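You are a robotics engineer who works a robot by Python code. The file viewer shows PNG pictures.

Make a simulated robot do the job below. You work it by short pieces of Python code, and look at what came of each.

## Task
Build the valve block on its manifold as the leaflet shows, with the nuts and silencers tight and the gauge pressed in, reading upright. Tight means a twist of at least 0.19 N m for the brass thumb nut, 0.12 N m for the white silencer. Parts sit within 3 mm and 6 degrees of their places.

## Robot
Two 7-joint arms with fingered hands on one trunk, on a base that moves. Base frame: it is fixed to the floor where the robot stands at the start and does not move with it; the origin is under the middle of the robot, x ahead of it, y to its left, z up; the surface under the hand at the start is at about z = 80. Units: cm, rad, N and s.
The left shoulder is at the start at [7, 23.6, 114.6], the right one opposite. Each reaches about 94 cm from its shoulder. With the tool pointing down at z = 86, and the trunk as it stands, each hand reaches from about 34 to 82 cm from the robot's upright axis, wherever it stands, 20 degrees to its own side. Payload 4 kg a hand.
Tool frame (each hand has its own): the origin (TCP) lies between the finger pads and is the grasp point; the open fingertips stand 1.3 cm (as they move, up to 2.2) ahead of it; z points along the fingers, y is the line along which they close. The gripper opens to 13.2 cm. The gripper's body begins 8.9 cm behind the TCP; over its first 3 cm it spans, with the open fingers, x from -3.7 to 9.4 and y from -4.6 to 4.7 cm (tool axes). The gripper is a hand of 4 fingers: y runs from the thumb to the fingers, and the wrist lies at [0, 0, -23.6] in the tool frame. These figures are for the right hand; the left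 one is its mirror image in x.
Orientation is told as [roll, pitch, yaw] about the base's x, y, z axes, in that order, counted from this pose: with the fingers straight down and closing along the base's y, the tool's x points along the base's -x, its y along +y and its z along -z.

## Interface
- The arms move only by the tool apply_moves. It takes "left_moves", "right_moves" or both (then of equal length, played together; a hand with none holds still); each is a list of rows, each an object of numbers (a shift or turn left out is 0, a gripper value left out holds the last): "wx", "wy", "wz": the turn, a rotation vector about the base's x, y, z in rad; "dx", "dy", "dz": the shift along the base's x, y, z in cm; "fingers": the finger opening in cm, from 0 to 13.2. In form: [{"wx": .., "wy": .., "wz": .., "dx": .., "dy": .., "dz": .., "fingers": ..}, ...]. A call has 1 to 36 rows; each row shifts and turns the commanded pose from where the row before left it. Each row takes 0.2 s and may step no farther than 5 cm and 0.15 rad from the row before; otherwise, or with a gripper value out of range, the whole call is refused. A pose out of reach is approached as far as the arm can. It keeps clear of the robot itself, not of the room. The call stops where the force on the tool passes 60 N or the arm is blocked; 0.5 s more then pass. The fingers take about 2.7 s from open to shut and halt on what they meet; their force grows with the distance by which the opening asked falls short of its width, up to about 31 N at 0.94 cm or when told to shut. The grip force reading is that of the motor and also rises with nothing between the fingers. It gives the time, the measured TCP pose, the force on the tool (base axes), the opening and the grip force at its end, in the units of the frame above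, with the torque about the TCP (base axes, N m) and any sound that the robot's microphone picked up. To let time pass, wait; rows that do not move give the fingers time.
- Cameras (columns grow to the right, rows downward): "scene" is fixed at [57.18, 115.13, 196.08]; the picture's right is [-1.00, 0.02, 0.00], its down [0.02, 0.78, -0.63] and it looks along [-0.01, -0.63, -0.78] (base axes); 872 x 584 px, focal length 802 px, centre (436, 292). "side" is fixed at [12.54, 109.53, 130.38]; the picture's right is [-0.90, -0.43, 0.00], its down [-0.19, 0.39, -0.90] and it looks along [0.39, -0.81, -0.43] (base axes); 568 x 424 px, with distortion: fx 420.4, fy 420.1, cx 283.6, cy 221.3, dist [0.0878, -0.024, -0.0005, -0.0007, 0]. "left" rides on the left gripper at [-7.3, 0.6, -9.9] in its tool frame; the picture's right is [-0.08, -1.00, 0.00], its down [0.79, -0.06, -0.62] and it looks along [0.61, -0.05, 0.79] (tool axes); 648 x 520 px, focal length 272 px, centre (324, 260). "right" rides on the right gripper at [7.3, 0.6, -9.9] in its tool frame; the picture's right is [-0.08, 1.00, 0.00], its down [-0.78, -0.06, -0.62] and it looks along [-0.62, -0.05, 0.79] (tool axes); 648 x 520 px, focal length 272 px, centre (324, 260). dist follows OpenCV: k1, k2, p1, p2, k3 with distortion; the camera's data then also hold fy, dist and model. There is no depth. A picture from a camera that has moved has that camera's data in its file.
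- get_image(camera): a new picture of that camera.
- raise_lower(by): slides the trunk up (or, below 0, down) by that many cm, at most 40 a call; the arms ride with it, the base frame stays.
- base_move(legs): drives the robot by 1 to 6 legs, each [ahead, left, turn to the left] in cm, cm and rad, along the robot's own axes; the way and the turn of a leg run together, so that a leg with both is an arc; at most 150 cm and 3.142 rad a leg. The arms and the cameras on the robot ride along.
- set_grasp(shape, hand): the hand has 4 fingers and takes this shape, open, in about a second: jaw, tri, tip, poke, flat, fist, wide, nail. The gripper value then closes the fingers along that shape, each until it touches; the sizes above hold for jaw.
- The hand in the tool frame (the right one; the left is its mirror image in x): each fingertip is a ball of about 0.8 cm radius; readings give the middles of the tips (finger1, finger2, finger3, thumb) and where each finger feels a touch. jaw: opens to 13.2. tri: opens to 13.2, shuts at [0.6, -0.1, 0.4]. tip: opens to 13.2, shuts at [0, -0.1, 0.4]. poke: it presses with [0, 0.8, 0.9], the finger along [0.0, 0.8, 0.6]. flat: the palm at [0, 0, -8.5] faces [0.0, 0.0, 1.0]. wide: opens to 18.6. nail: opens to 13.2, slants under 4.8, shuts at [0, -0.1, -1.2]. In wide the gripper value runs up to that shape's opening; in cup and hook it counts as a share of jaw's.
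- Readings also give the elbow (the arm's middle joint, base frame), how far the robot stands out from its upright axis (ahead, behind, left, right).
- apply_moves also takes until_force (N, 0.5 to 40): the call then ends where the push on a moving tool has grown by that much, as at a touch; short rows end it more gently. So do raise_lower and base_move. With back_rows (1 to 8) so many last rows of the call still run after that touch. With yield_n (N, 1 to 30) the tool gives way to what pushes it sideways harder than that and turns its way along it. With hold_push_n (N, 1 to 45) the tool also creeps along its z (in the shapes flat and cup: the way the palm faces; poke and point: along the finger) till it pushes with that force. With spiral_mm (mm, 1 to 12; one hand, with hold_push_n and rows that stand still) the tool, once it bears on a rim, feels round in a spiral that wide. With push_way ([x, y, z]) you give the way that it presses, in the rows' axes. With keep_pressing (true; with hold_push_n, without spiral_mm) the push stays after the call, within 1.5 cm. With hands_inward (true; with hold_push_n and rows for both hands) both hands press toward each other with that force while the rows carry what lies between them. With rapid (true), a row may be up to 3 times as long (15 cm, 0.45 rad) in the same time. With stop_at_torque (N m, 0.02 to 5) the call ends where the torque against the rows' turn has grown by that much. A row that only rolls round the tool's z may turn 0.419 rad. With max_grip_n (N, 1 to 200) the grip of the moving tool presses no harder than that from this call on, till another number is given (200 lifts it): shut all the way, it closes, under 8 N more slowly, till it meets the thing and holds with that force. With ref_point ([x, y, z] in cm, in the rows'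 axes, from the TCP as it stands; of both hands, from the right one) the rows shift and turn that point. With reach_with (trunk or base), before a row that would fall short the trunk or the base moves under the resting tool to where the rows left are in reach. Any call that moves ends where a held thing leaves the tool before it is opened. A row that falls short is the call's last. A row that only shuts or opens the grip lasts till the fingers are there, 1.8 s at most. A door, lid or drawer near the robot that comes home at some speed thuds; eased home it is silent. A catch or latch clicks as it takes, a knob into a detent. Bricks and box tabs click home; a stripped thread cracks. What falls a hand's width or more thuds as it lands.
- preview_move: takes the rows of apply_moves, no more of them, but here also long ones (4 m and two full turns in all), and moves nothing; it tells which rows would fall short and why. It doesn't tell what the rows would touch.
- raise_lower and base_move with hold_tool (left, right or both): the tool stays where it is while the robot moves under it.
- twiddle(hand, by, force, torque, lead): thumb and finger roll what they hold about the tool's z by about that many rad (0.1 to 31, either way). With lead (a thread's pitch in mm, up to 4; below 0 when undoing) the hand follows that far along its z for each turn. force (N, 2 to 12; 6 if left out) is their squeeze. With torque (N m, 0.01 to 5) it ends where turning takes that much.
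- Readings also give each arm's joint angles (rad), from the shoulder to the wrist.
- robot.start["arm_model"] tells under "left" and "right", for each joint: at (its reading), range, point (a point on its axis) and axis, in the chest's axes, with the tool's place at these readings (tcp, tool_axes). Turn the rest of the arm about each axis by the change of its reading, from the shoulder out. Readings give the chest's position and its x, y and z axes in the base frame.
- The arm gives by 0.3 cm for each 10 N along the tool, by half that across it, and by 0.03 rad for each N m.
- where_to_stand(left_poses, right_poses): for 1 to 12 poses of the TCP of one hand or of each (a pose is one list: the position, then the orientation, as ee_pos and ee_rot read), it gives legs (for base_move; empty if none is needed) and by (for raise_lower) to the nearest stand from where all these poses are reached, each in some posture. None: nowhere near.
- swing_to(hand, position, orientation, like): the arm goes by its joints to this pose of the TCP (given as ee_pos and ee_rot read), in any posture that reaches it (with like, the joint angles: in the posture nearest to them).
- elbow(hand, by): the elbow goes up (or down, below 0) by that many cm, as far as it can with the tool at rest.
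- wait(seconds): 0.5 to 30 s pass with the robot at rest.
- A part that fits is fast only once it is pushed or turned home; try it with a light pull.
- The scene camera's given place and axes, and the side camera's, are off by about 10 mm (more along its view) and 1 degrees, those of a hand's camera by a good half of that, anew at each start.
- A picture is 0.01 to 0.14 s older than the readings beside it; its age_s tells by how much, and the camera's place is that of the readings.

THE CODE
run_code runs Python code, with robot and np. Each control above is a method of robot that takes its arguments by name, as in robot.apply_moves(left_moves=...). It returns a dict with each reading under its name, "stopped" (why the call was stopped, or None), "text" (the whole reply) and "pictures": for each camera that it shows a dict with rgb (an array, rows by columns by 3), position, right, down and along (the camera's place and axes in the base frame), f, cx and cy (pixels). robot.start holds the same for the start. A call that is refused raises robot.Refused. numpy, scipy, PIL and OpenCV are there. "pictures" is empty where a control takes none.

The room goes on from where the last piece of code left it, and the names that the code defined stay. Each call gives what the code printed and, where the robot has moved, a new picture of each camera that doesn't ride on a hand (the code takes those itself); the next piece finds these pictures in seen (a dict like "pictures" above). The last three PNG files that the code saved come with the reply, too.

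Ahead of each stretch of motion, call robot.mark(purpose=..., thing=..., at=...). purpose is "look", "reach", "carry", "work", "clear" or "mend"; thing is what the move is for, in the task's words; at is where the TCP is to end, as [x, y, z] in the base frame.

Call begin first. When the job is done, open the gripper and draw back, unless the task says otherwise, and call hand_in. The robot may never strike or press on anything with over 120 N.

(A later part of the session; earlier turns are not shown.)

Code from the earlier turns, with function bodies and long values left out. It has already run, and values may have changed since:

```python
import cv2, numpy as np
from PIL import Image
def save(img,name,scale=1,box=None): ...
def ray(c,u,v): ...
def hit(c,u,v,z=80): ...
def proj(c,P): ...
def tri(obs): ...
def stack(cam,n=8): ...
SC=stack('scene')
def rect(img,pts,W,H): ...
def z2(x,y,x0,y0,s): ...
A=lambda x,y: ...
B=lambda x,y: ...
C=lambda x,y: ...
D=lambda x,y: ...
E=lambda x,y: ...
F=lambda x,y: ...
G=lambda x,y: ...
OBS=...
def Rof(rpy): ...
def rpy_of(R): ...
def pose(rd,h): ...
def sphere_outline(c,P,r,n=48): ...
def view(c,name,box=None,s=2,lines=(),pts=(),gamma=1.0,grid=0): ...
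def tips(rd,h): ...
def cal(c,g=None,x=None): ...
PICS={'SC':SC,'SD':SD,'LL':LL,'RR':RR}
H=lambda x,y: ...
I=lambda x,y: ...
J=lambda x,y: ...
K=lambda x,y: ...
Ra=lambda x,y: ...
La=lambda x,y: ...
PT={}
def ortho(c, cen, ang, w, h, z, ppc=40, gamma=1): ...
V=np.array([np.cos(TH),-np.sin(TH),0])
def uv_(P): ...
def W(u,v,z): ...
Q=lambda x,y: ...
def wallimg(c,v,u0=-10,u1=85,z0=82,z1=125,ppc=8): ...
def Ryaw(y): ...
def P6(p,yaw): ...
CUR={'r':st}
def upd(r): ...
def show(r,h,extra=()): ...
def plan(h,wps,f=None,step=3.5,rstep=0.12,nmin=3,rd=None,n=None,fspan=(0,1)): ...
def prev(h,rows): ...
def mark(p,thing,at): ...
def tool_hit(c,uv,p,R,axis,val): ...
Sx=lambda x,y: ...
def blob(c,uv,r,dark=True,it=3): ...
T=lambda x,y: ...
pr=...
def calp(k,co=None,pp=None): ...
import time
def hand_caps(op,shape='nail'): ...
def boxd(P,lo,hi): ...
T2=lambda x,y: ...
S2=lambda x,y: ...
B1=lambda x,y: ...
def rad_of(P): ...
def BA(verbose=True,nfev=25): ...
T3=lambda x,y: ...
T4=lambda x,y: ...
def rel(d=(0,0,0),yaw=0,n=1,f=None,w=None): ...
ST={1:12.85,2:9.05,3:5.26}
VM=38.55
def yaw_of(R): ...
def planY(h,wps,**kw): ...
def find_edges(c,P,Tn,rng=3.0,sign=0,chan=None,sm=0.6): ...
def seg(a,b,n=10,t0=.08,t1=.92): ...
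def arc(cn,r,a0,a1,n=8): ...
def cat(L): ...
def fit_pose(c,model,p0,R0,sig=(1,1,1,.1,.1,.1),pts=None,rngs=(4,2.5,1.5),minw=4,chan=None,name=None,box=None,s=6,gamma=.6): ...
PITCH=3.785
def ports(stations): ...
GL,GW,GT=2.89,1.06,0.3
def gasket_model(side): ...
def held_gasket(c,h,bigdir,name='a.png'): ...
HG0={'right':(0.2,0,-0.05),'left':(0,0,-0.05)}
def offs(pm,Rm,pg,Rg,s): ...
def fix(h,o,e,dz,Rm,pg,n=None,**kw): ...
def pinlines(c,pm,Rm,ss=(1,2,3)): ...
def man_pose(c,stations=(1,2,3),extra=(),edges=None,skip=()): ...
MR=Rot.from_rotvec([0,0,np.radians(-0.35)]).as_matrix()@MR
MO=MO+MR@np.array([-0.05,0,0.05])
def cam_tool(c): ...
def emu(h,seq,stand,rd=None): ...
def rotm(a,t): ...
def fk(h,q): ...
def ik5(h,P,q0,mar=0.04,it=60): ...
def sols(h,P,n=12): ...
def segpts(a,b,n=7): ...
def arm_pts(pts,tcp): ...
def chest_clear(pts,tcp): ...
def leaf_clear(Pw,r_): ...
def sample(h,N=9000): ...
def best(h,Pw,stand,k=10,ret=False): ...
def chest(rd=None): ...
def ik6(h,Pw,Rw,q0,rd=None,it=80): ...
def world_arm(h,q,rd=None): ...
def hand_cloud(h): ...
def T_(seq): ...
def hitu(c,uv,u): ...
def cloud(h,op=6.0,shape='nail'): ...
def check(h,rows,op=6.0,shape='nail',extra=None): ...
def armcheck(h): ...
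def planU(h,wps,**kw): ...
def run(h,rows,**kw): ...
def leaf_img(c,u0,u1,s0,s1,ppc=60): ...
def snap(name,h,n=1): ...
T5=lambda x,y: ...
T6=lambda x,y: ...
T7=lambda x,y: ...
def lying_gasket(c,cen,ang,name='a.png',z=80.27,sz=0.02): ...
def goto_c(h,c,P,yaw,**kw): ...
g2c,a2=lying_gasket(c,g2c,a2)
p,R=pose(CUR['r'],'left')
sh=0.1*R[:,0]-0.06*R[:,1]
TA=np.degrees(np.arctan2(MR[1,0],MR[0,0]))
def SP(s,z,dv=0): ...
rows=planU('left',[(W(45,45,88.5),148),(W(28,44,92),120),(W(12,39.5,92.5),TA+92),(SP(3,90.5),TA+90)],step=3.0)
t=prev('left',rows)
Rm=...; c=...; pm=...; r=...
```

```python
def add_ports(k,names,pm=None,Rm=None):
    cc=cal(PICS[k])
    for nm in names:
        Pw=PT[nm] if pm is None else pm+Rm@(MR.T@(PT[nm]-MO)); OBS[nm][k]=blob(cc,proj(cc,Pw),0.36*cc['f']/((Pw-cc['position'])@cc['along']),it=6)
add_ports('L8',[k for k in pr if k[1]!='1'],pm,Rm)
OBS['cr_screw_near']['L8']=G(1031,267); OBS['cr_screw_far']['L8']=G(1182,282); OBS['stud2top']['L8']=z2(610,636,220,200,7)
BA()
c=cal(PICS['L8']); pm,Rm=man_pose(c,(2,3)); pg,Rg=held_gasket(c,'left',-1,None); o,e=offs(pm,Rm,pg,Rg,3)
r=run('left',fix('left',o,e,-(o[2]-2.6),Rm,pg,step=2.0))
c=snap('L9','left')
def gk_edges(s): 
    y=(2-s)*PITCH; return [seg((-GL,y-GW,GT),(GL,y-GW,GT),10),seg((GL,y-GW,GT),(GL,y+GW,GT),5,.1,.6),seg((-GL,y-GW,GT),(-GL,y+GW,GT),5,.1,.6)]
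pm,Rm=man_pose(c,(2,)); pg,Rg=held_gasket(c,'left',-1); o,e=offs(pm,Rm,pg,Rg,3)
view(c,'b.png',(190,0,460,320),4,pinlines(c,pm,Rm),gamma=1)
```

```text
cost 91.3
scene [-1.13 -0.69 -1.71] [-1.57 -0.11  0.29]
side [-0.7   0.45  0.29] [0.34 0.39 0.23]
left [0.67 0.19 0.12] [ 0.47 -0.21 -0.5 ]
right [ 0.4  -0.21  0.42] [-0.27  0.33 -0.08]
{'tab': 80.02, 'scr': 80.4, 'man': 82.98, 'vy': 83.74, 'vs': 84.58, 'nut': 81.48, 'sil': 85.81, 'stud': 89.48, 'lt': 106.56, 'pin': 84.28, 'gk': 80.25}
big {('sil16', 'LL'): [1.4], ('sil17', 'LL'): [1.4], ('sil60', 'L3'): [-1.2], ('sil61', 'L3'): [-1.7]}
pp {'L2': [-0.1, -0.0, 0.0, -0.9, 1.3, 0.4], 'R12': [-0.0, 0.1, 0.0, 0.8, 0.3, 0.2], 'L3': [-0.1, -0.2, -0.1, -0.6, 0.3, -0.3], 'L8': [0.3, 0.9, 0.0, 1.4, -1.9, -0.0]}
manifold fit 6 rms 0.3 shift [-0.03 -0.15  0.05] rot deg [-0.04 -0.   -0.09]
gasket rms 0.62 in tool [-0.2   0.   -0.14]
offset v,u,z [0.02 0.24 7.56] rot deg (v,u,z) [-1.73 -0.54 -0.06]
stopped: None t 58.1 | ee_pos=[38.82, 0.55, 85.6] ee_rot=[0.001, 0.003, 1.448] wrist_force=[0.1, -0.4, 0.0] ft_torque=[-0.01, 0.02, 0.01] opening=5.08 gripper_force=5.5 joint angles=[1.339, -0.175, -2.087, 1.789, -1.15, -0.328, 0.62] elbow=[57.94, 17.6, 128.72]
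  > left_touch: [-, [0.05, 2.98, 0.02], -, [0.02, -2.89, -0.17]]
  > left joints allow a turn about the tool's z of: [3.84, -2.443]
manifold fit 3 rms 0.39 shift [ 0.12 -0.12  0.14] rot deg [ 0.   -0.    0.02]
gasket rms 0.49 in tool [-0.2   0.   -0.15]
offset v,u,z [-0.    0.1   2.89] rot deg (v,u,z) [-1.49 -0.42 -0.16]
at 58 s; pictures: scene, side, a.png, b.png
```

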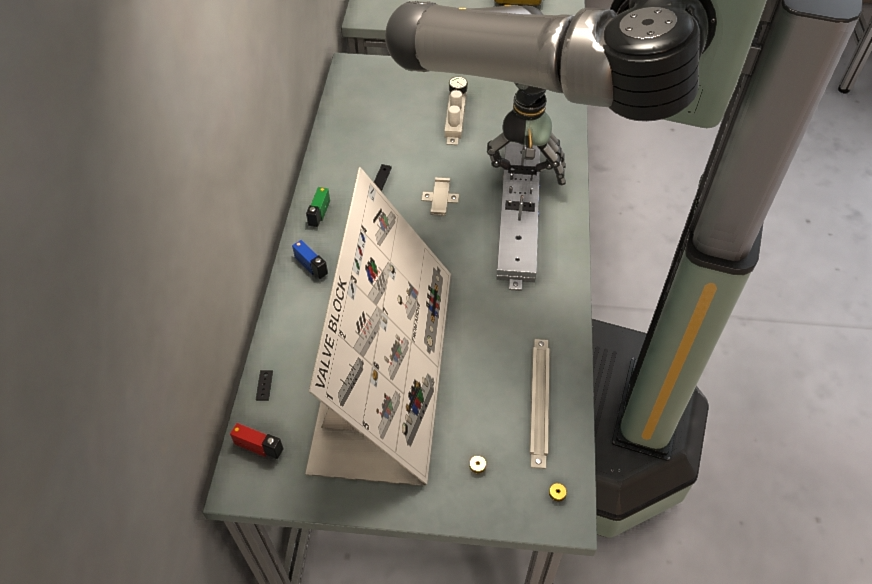

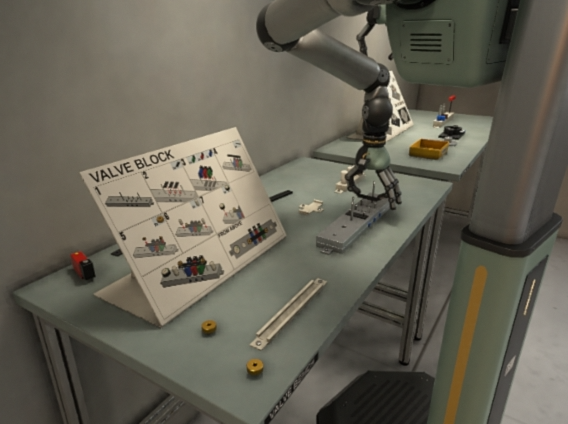

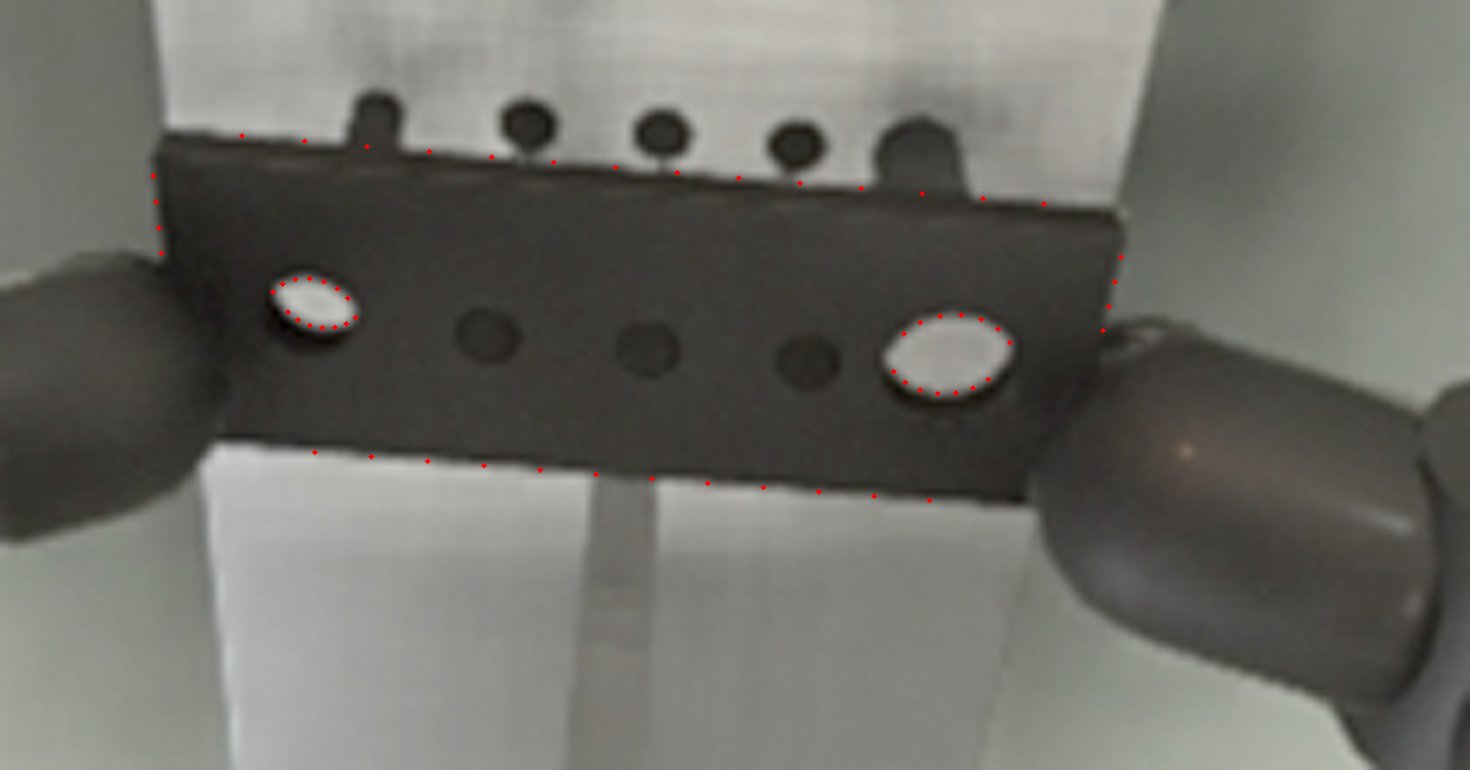

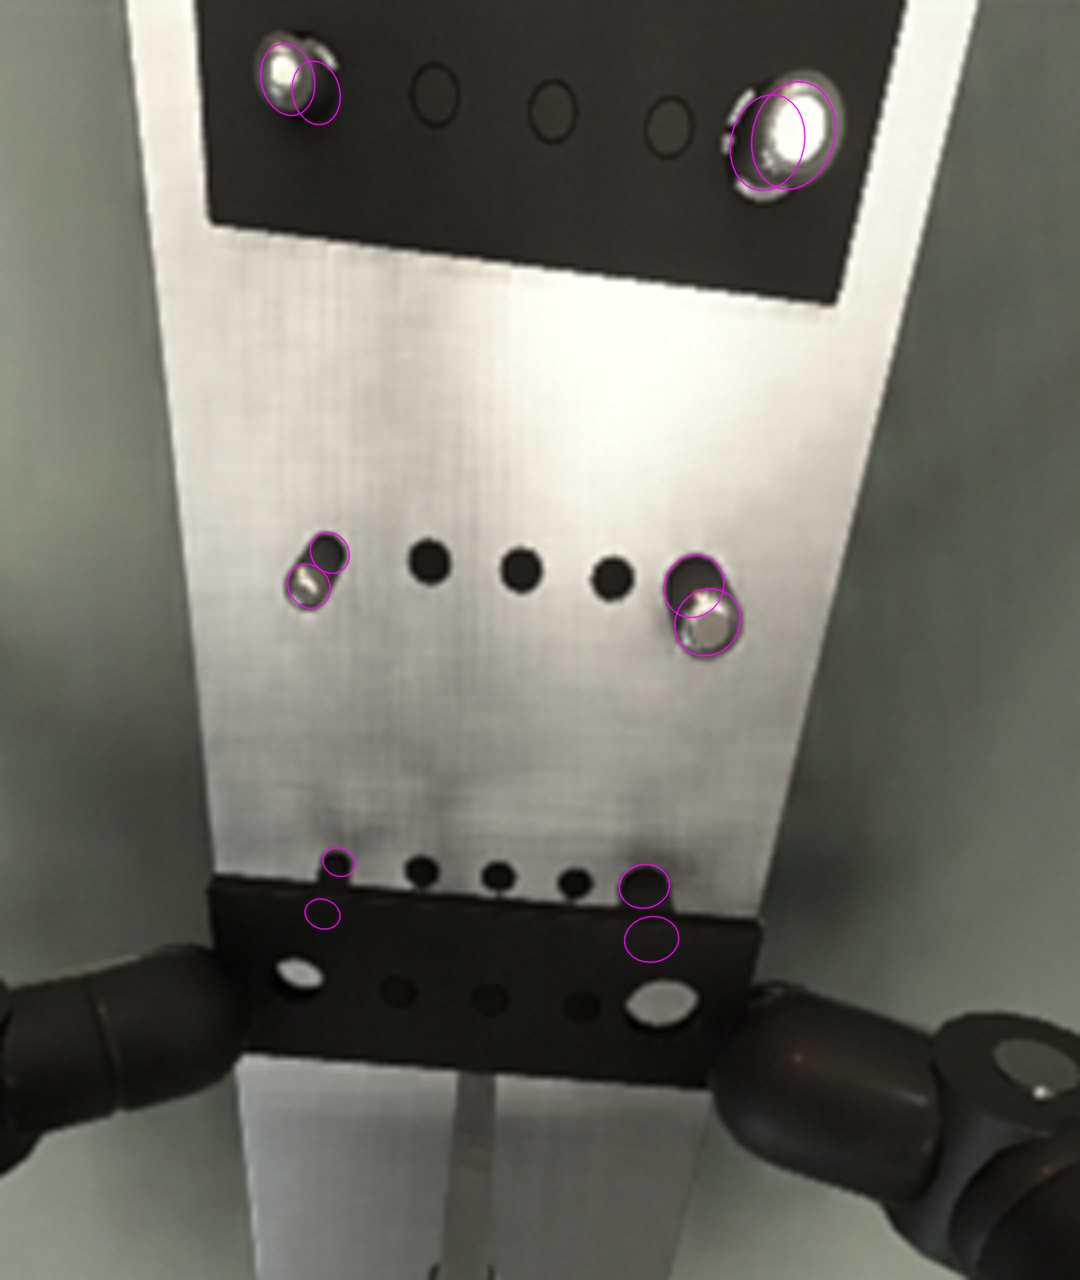

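```python
Hh=lambda x,y:z2(x,y,220,200,7)
ex=[(P,Hh(*q)) for P,q in zip(ports((3,)),[(528,125),(662,133),(797,145)])]
pm,Rm=man_pose(c,(2,),extra=ex); o,e=offs(pm,Rm,pg,Rg,3)
d=Rm@np.array([-o[0],-(o[1]-0.03),0])
r=run('left',rel(d+[0,0,-0.9],yaw=-e[2],n=3)+rel((0,0,-2.0),n=10),until_force=2.5)
c=snap('L10','left'); pm,Rm=man_pose(c,(2,)); pg,Rg=held_gasket(c,'left',-1); o,e=offs(pm,Rm,pg,Rg,3)
```

```text
manifold fit 6 rms 0.4 shift [ 0.12 -0.1   0.22] rot deg [-0.05  0.03 -0.06]
offset v,u,z [0.   0.08 2.8 ] rot deg (v,u,z) [-1.44 -0.45 -0.09]
stopped: stopped in row 8 (left hand): the force on the tool changed by as much as was asked; the commanded pose now lies on the row's line, as far along as the tool got t 60.1 | ee_pos=[38.96, 0.4, 83.97] ee_rot=[0.001, 0.003, 1.448] wrist_force=[0.6, -1.9, -0.4] ft_torque=[-0.01, 0.03, -0.02] opening=5.07 gripper_force=6.1 joint angles=[1.311, -0.178, -2.112, 1.751, -1.124, -0.344, 0.586] elbow=[57.72, 17.58, 127.5]
  > left_touch: [-, [0.07, 3.04, 0.06], -, [0.01, -2.82, -0.09]]
  > left joints allow a turn about the tool's z of: [3.665, -2.443]
  > stopped in row 8 (left hand): the force on the tool changed by as much as was asked; the commanded pose now lies on the row's line, as far along as the tool got
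manifold fit 3 rms 0.22 shift [ 0.11 -0.15  0.07] rot deg [-0.    0.    0.06]
gasket rms 1.15 in tool [-0.2   0.01 -0.14]
offset v,u,z [0.03 0.05 1.24] rot deg (v,u,z) [-2.65 -0.44  0.39]
at 60 s; pictures: scene, side, a.png
```

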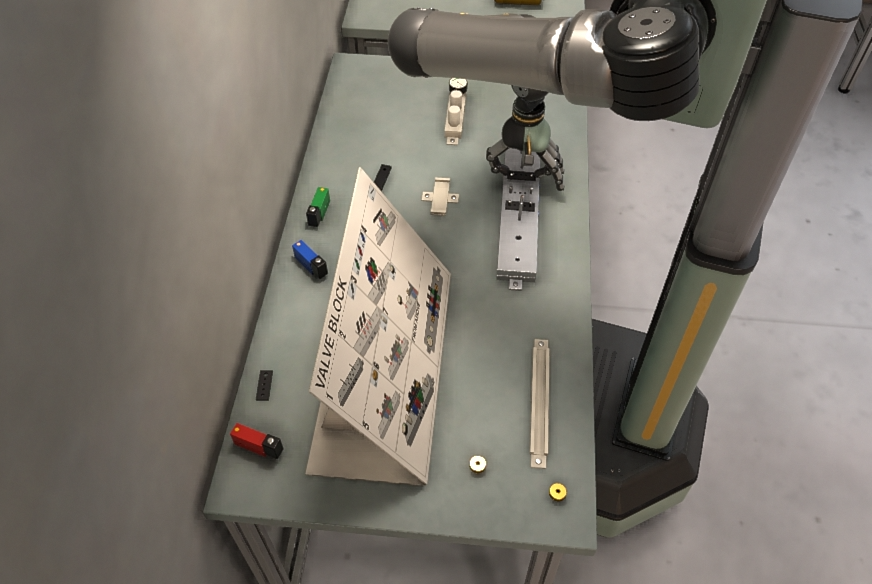

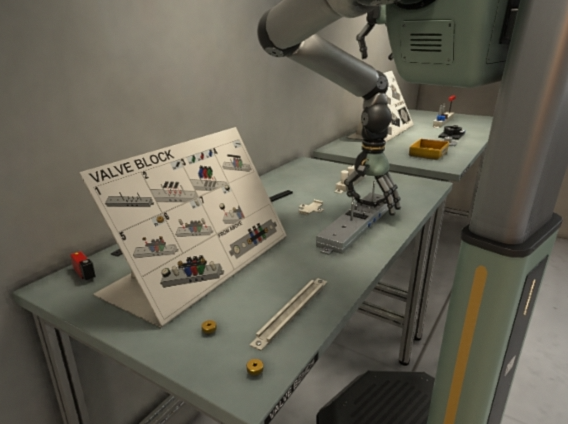

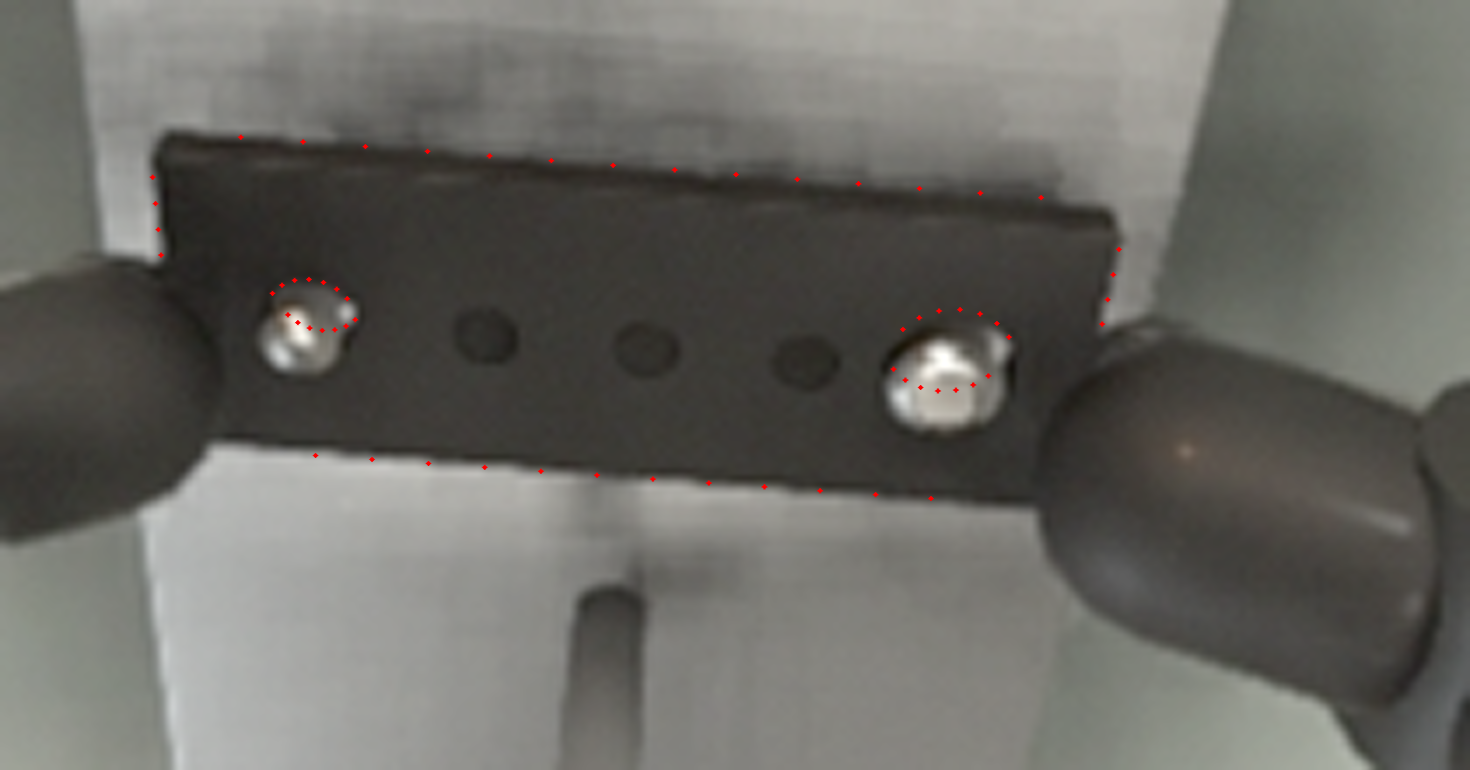

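```python
r=run('left',rel((0.01,-0.04,-0.2))+rel((0,0,-0.8),n=5),until_force=4)
c=snap('L11','left'); view(c,'a.png',(220,200,430,310),7,gamma=.6)
```

```text
stopped: stopped in row 6 (left hand): the force on the tool changed by as much as was asked; the commanded pose now lies on the row's line, as far along as the tool got t 62.1 | ee_pos=[38.9, 0.23, 83.23] ee_rot=[0.001, 0.004, 1.448] wrist_force=[-2.7, 0.5, 1.7] ft_torque=[0.01, 0.07, 0.0] opening=5.09 gripper_force=5.9 joint angles=[1.293, -0.18, -2.124, 1.724, -1.108, -0.347, 0.564] elbow=[57.79, 17.54, 127.25]
  > left_touch: [-, [0.01, 2.99, -0.05], -, [-0.05, -2.79, -0.22]]
  > left joints allow a turn about the tool's z of: [3.665, -2.618]
  > stopped in row 6 (left hand): the force on the tool changed by as much as was asked; the commanded pose now lies on the row's line, as far along as the tool got
at 62 s; pictures: scene, side, a.png
```

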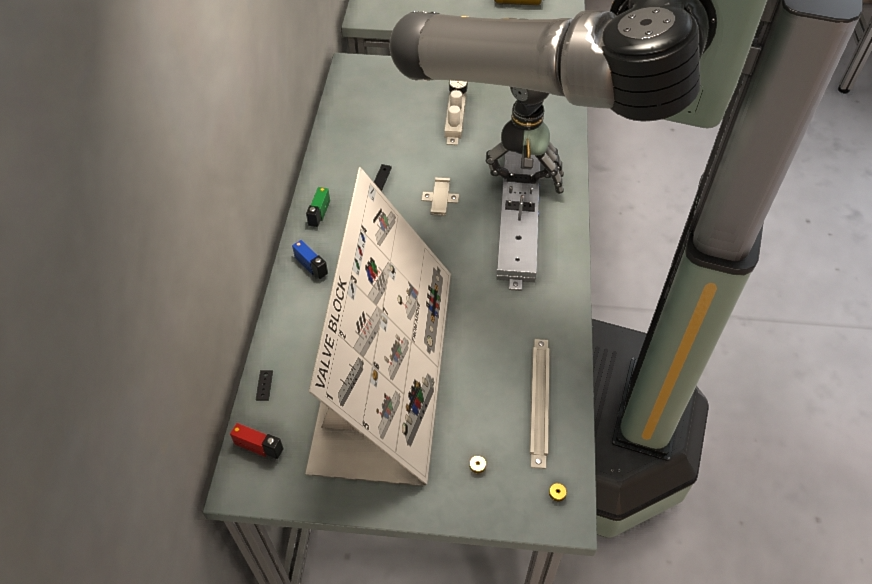

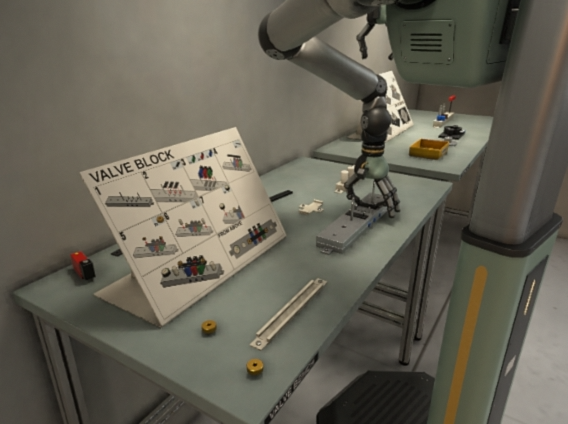

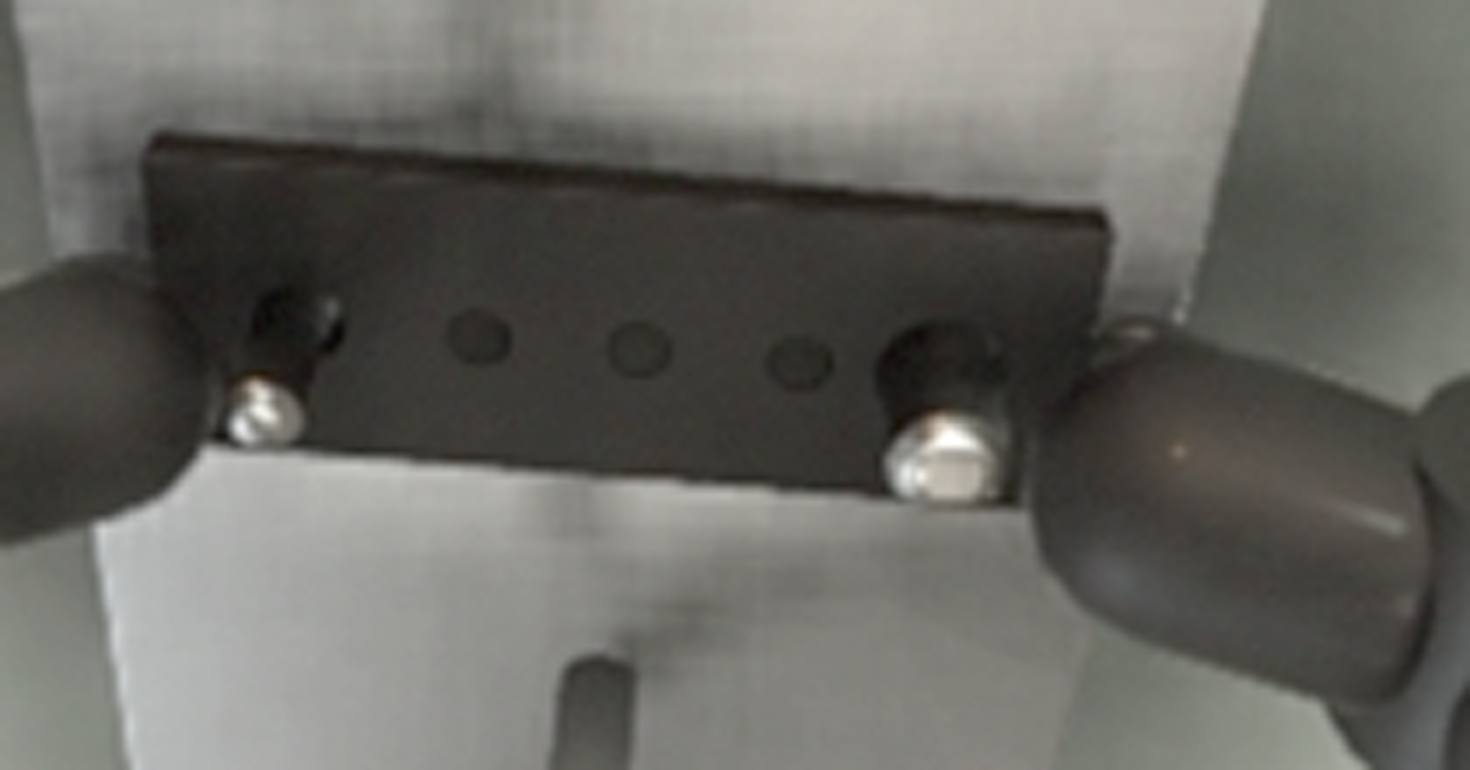

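```python
mark('clear','gasket',SP(3,89))
r=run('left',rel((0,0,0.0),f=5.7)+rel((0,0,0.3),f=6.2)+rel((0,0,0.9),f=6.6)+rel((0,0,1.8),f=6.6)+rel((0,0,2.5)))
c=snap('L12','left'); view(c,'a.png',(190,60,460,320),4,gamma=.7)
g3c=hit(cal(SC),*D(272,1127),80.27); print(g3c,uv_(g3c))
rows=planU('left',[(W(6,42,95),88),(W(11,60,103),130),(W(25,75,108),173),(W(48,77.5,104),177),(W(55.5,78.7,97),178.4)],f=5.3,step=3.8)
check('left',rows); t=prev('left',rows)
```

```text
stopped: None t 64.4 | ee_pos=[38.79, 0.42, 88.62] ee_rot=[-0.001, 0.004, 1.449] wrist_force=[0.0, 0.0, 0.1] ft_torque=[-0.04, 0.01, 0.01] opening=6.6 gripper_force=0.0 joint angles=[1.384, -0.161, -2.021, 1.859, -1.213, -0.3, 0.675] elbow=[58.87, 17.48, 130.39]
  > left joints allow a turn about the tool's z of: [3.84, -2.443]
[86.14 45.45 80.27] [55.26 80.2  80.27]
clear {'leaf': (3.5, 26), 'wall': (2.3, 26), 'stud': (3.9, 1), 'man': (6.5, 1)}
26 rows: every row is in reach
left fingertips at the last pose, as now bent (base frame): [[82.1, 35.8, 98.0], [84.6, 41.7, 96.9], [86.7, 35.8, 97.9], [84.8, 50.0, 97.0]]
at 64 s; pictures: scene, side, a.png
```

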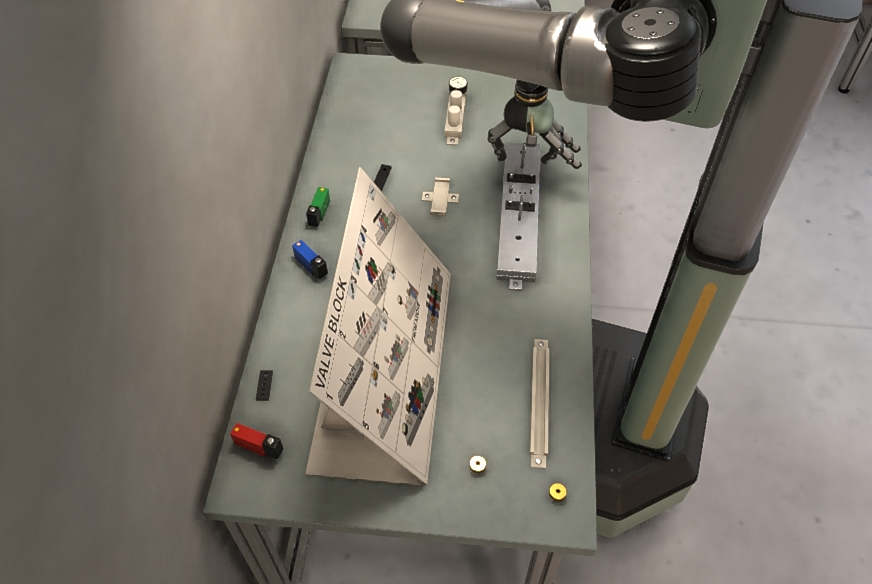

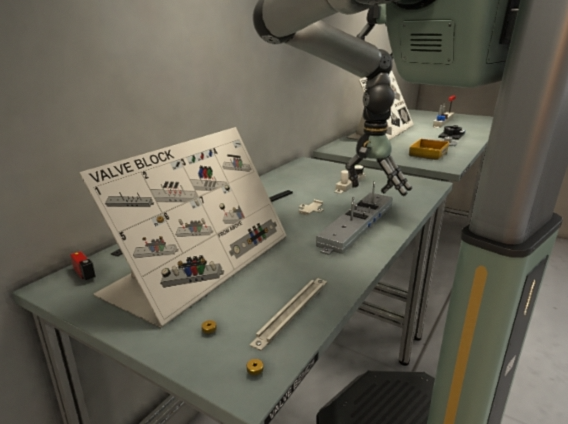

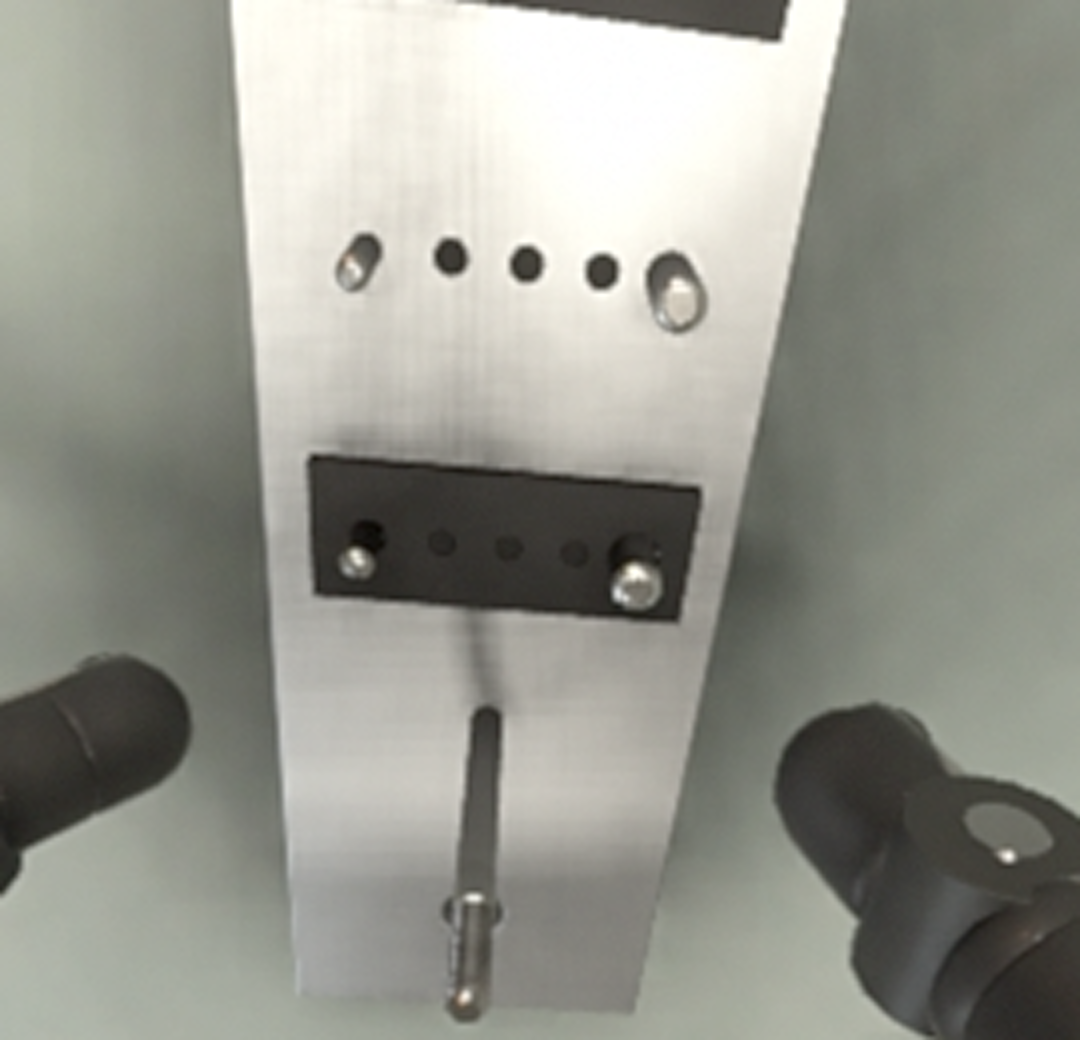

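```python
mark('reach','gasket',g3c)
r=run('left',rows); armcheck('left'); time.sleep(0.8)
c=snap('L13','left'); view(c,'a.png',None,2,[],[proj(c,g3c)]+[proj(c,PT[k]) for k in ['red_y','red_s','blue_y','blue_s','leaf_tl']],gamma=.8)
```

```text
stopped: None t 70.8 | ee_pos=[84.72, 45.86, 97.04] ee_rot=[-0.001, 0.004, 3.111] wrist_force=[-0.2, -0.2, 0.5] ft_torque=[-0.01, 0.03, -0.01] opening=5.34 gripper_force=0.1 joint angles=[1.712, 1.021, -2.142, 1.302, -1.148, 0.183, 0.627] elbow=[59.63, 56.39, 139.19]
  > left joints allow a turn about the tool's z of: [3.665, -2.443]
arm: leaf 15.1 wall 3.2 elbow [ 62.81  53.04 139.12] j5 [ 54.13  77.67 128.5 ]
at 71 s; pictures: scene, side, a.png
```

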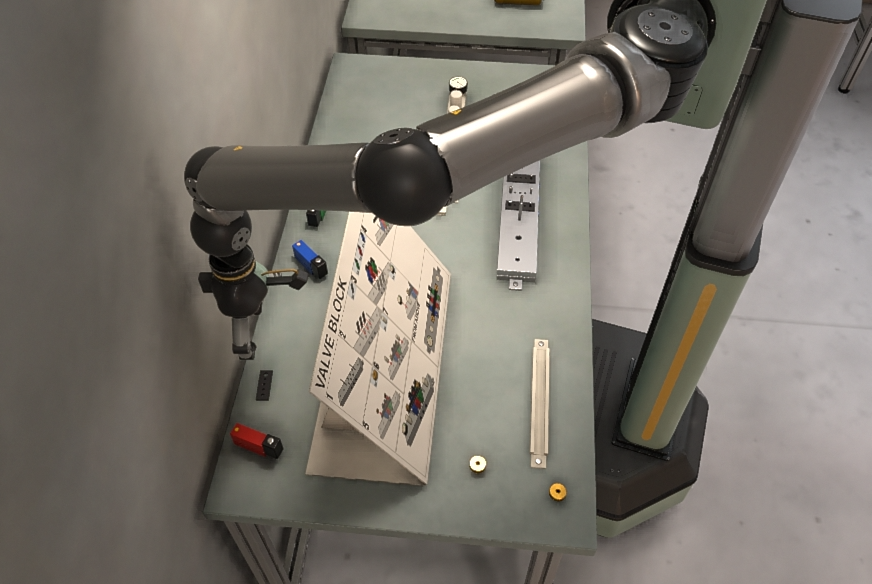

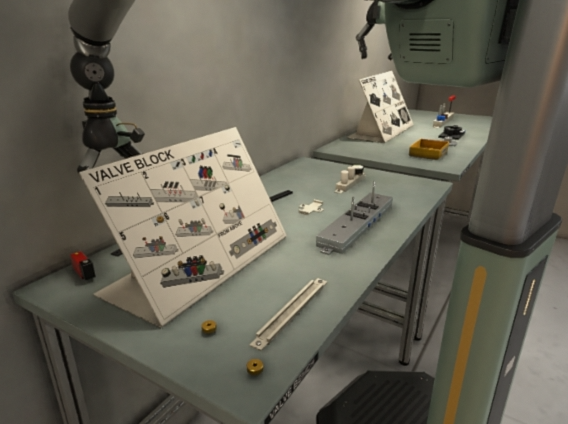

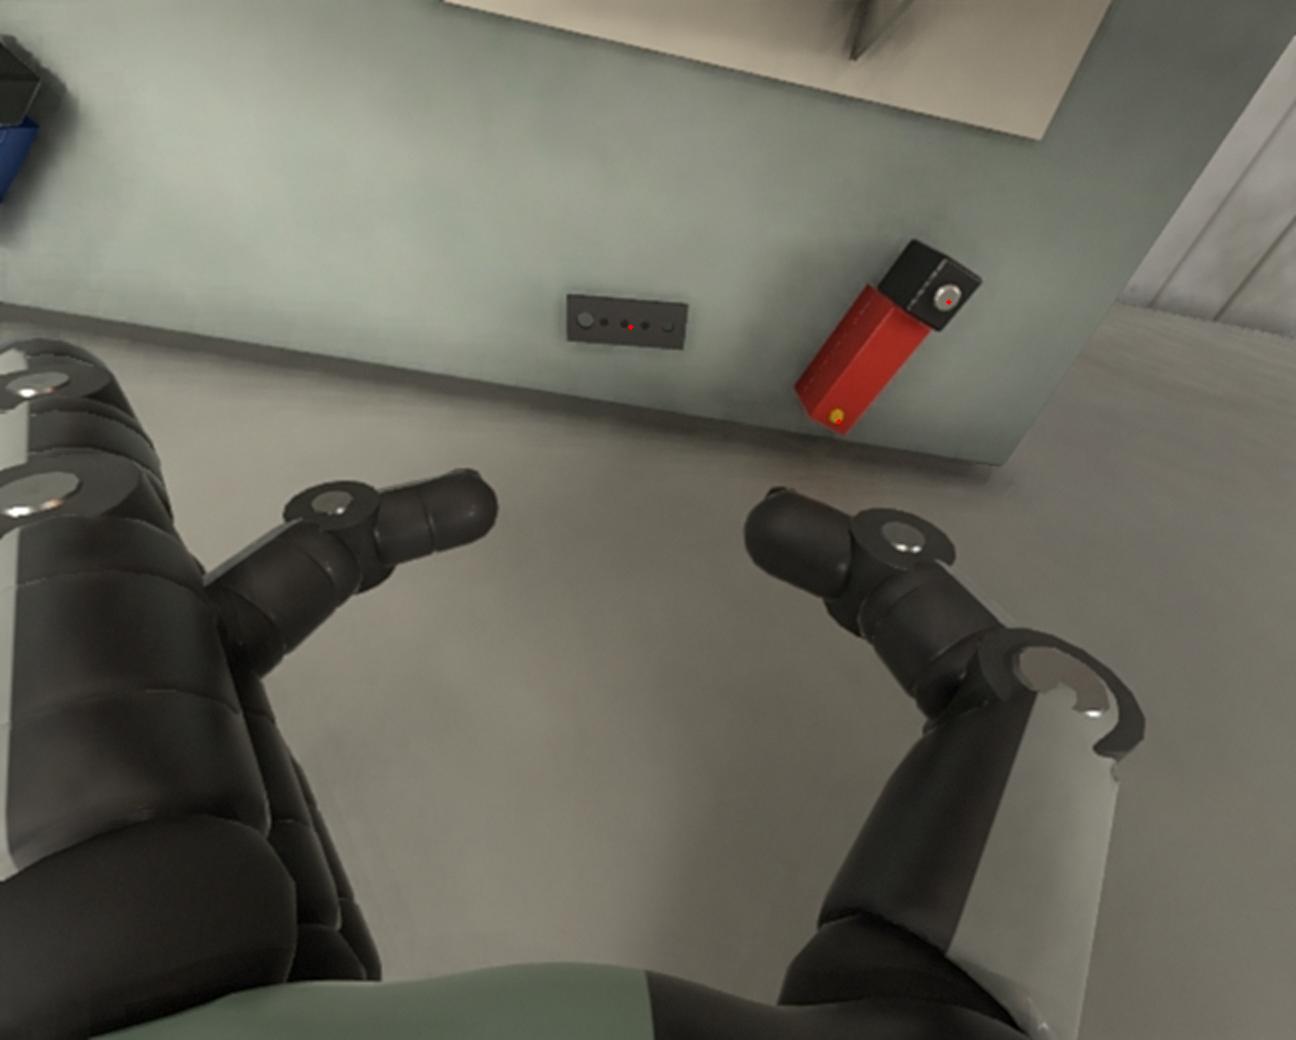

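```python
c=cal(PICS['L13'])
print('wall foot',[uv_(hit(c,*G(*q),0)) for q in [(1122,304),(1290,338)]],'table edge',[uv_(hit(c,*G(*q),80)) for q in [(5,301),(600,397),(1003,464)]])
g3c,a3=lying_gasket(c,g3c,-91.6,'a.png'); print(uv_(g3c))
s1=cal(dict(robot.get_image(camera='scene')['pictures']['scene'],g='scene')); s2=cal(dict(robot.get_image(camera='side')['pictures']['side'],g='side'))
p,R=pose(c['rd'],'left')
L1_=[proj(s1,p+np.array([[x,-1,-8],[x,-1,-16]])@R.T) for x in(3,4,5,6)]; L2_=[proj(s2,p+np.array([[x,-1,-8],[x,-1,-16]])@R.T) for x in(3,4,5,6)]
Image.fromarray(np.hstack([view(s1,None,(175,200,315,370),5,L1_,gamma=.6),view(s2,None,(65,70,150,170),8.5,L2_,gamma=.6)])).save('b.png')
view(c,'c.png',(385,110,505,230),9,gamma=.7)
```

```text
wall foot [array([147.21,  86.71,   0.  ]), array([183.77,  86.94,   0.  ])] table edge [array([25.39, 84.2 , 80.  ]), array([54.22, 84.24, 80.  ]), array([77.56, 84.39, 80.  ])]
gasket [85.98 45.25 80.27] -91.43 rms 0.6 in tool [ 1.47  0.48 16.77]
[55.04 80.06 80.27]
at 71 s; pictures: a.png, b.png, c.png
```

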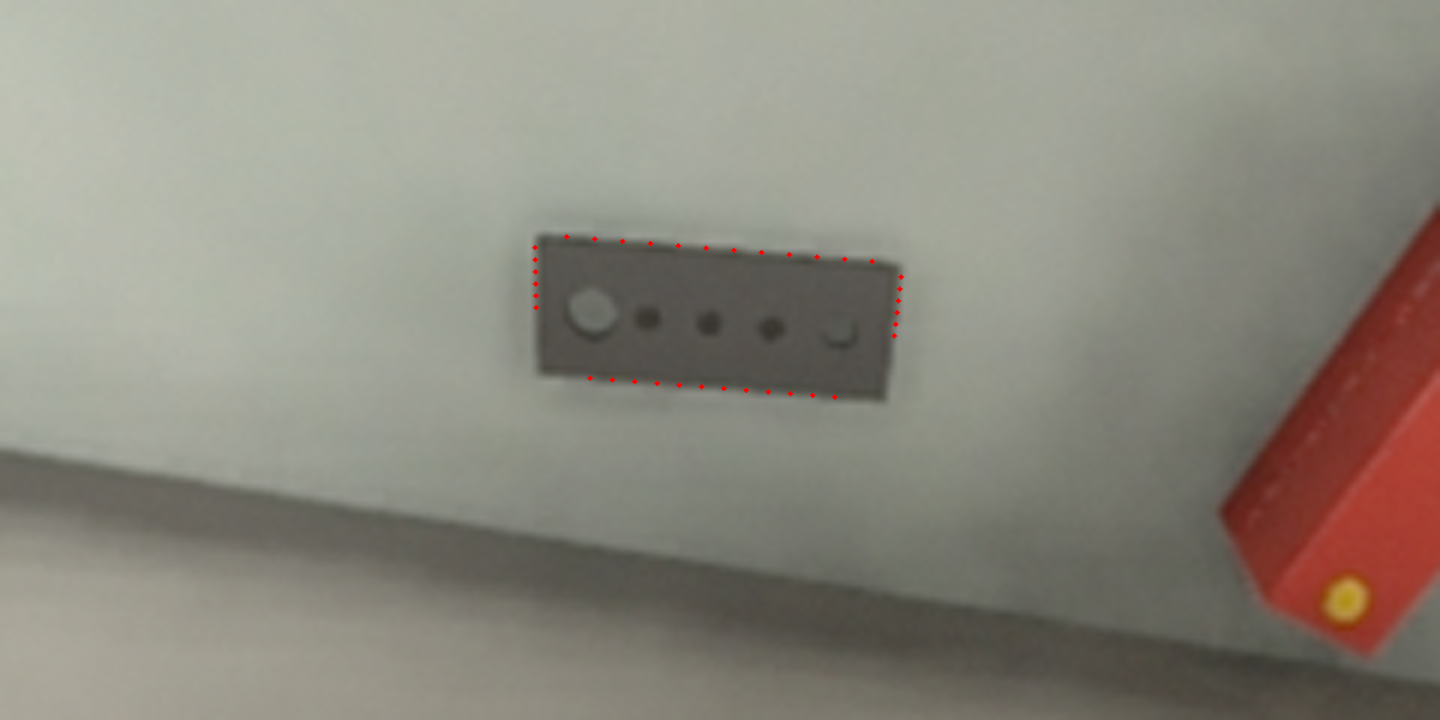

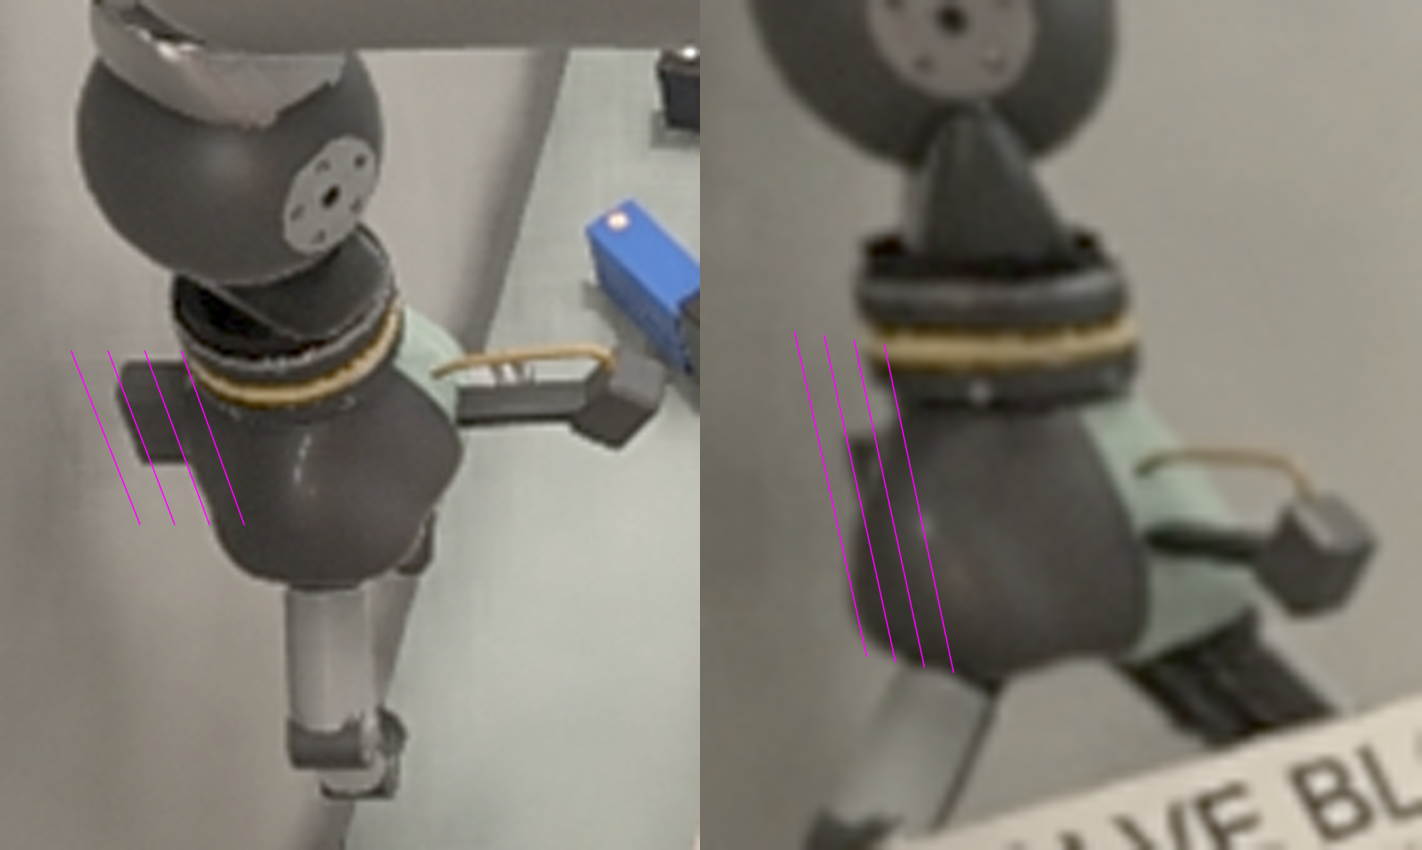

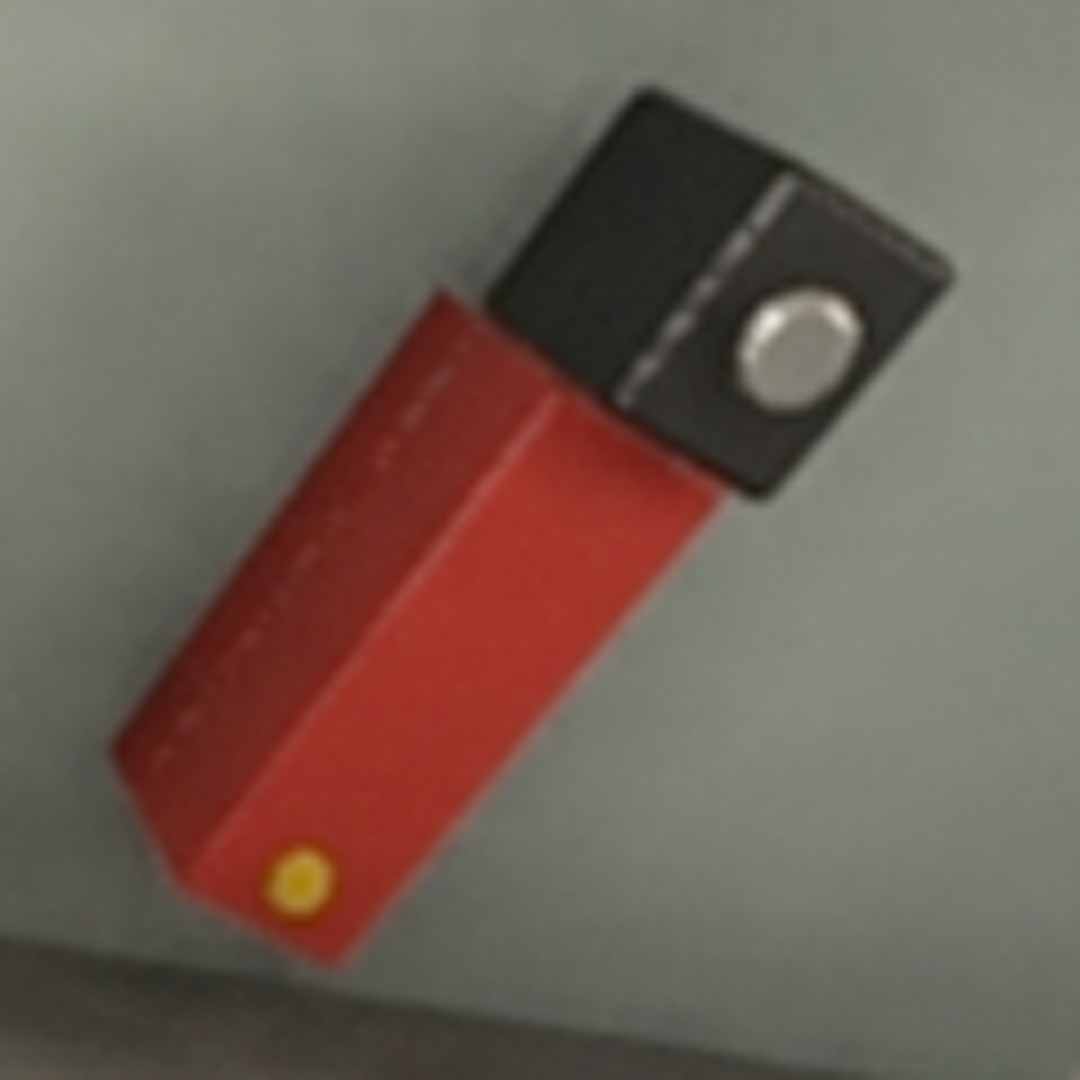

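```python
yw=a3-90+360; Rg=Ryaw(yw); tgt=g3c+0.08*Rg[:,1]-0.1*V; tgt[2]=81.4
rows=planU('left',[(tgt-0.5*V+[0,0,5],yw),(tgt,yw)],step=2.4)
check('left',rows,extra=[((64,75,80),(69,83.2,84.5))]); t=prev('left',rows)
if 'every row' in t:
    r=run('left',rows); armcheck('left'); time.sleep(0.8)
    c=snap('L14','left'); g3c,a3=lying_gasket(c,g3c,a3,sz=.05)
```

```text
clear {'leaf': (3.4, 1), 'wall': (1.1, 9), 'stud': (47.4, 4), 'man': (37.9, 9), 'extra': (1.7, 9)}
9 rows: every row is in reach
left fingertips at the last pose, as now bent (base frame): [[83.4, 35.2, 82.4], [85.8, 41.7, 82.1], [88.0, 34.9, 82.5], [86.0, 48.7, 82.3]]
stopped: None t 73.1 | ee_pos=[86.06, 45.07, 81.27] ee_rot=[0.001, -0.001, 3.12] wrist_force=[0.1, 0.2, 0.2] ft_torque=[-0.01, 0.03, -0.01] opening=5.34 gripper_force=0.2 joint angles=[1.306, 0.775, -2.117, 0.876, -0.859, 0.279, 0.597] elbow=[62.58, 49.21, 129.36]
  > left joints allow a turn about the tool's z of: [3.84, -2.967]
arm: leaf 8.7 wall 1.6 elbow [ 55.95  56.43 129.35] j5 [ 52.85  78.96 112.7 ]
gasket [86.04 45.41 80.42] -91.47 rms 0.73 in tool [ 0.06 -0.38  0.99]
at 73 s; pictures: scene, side, a.png
```

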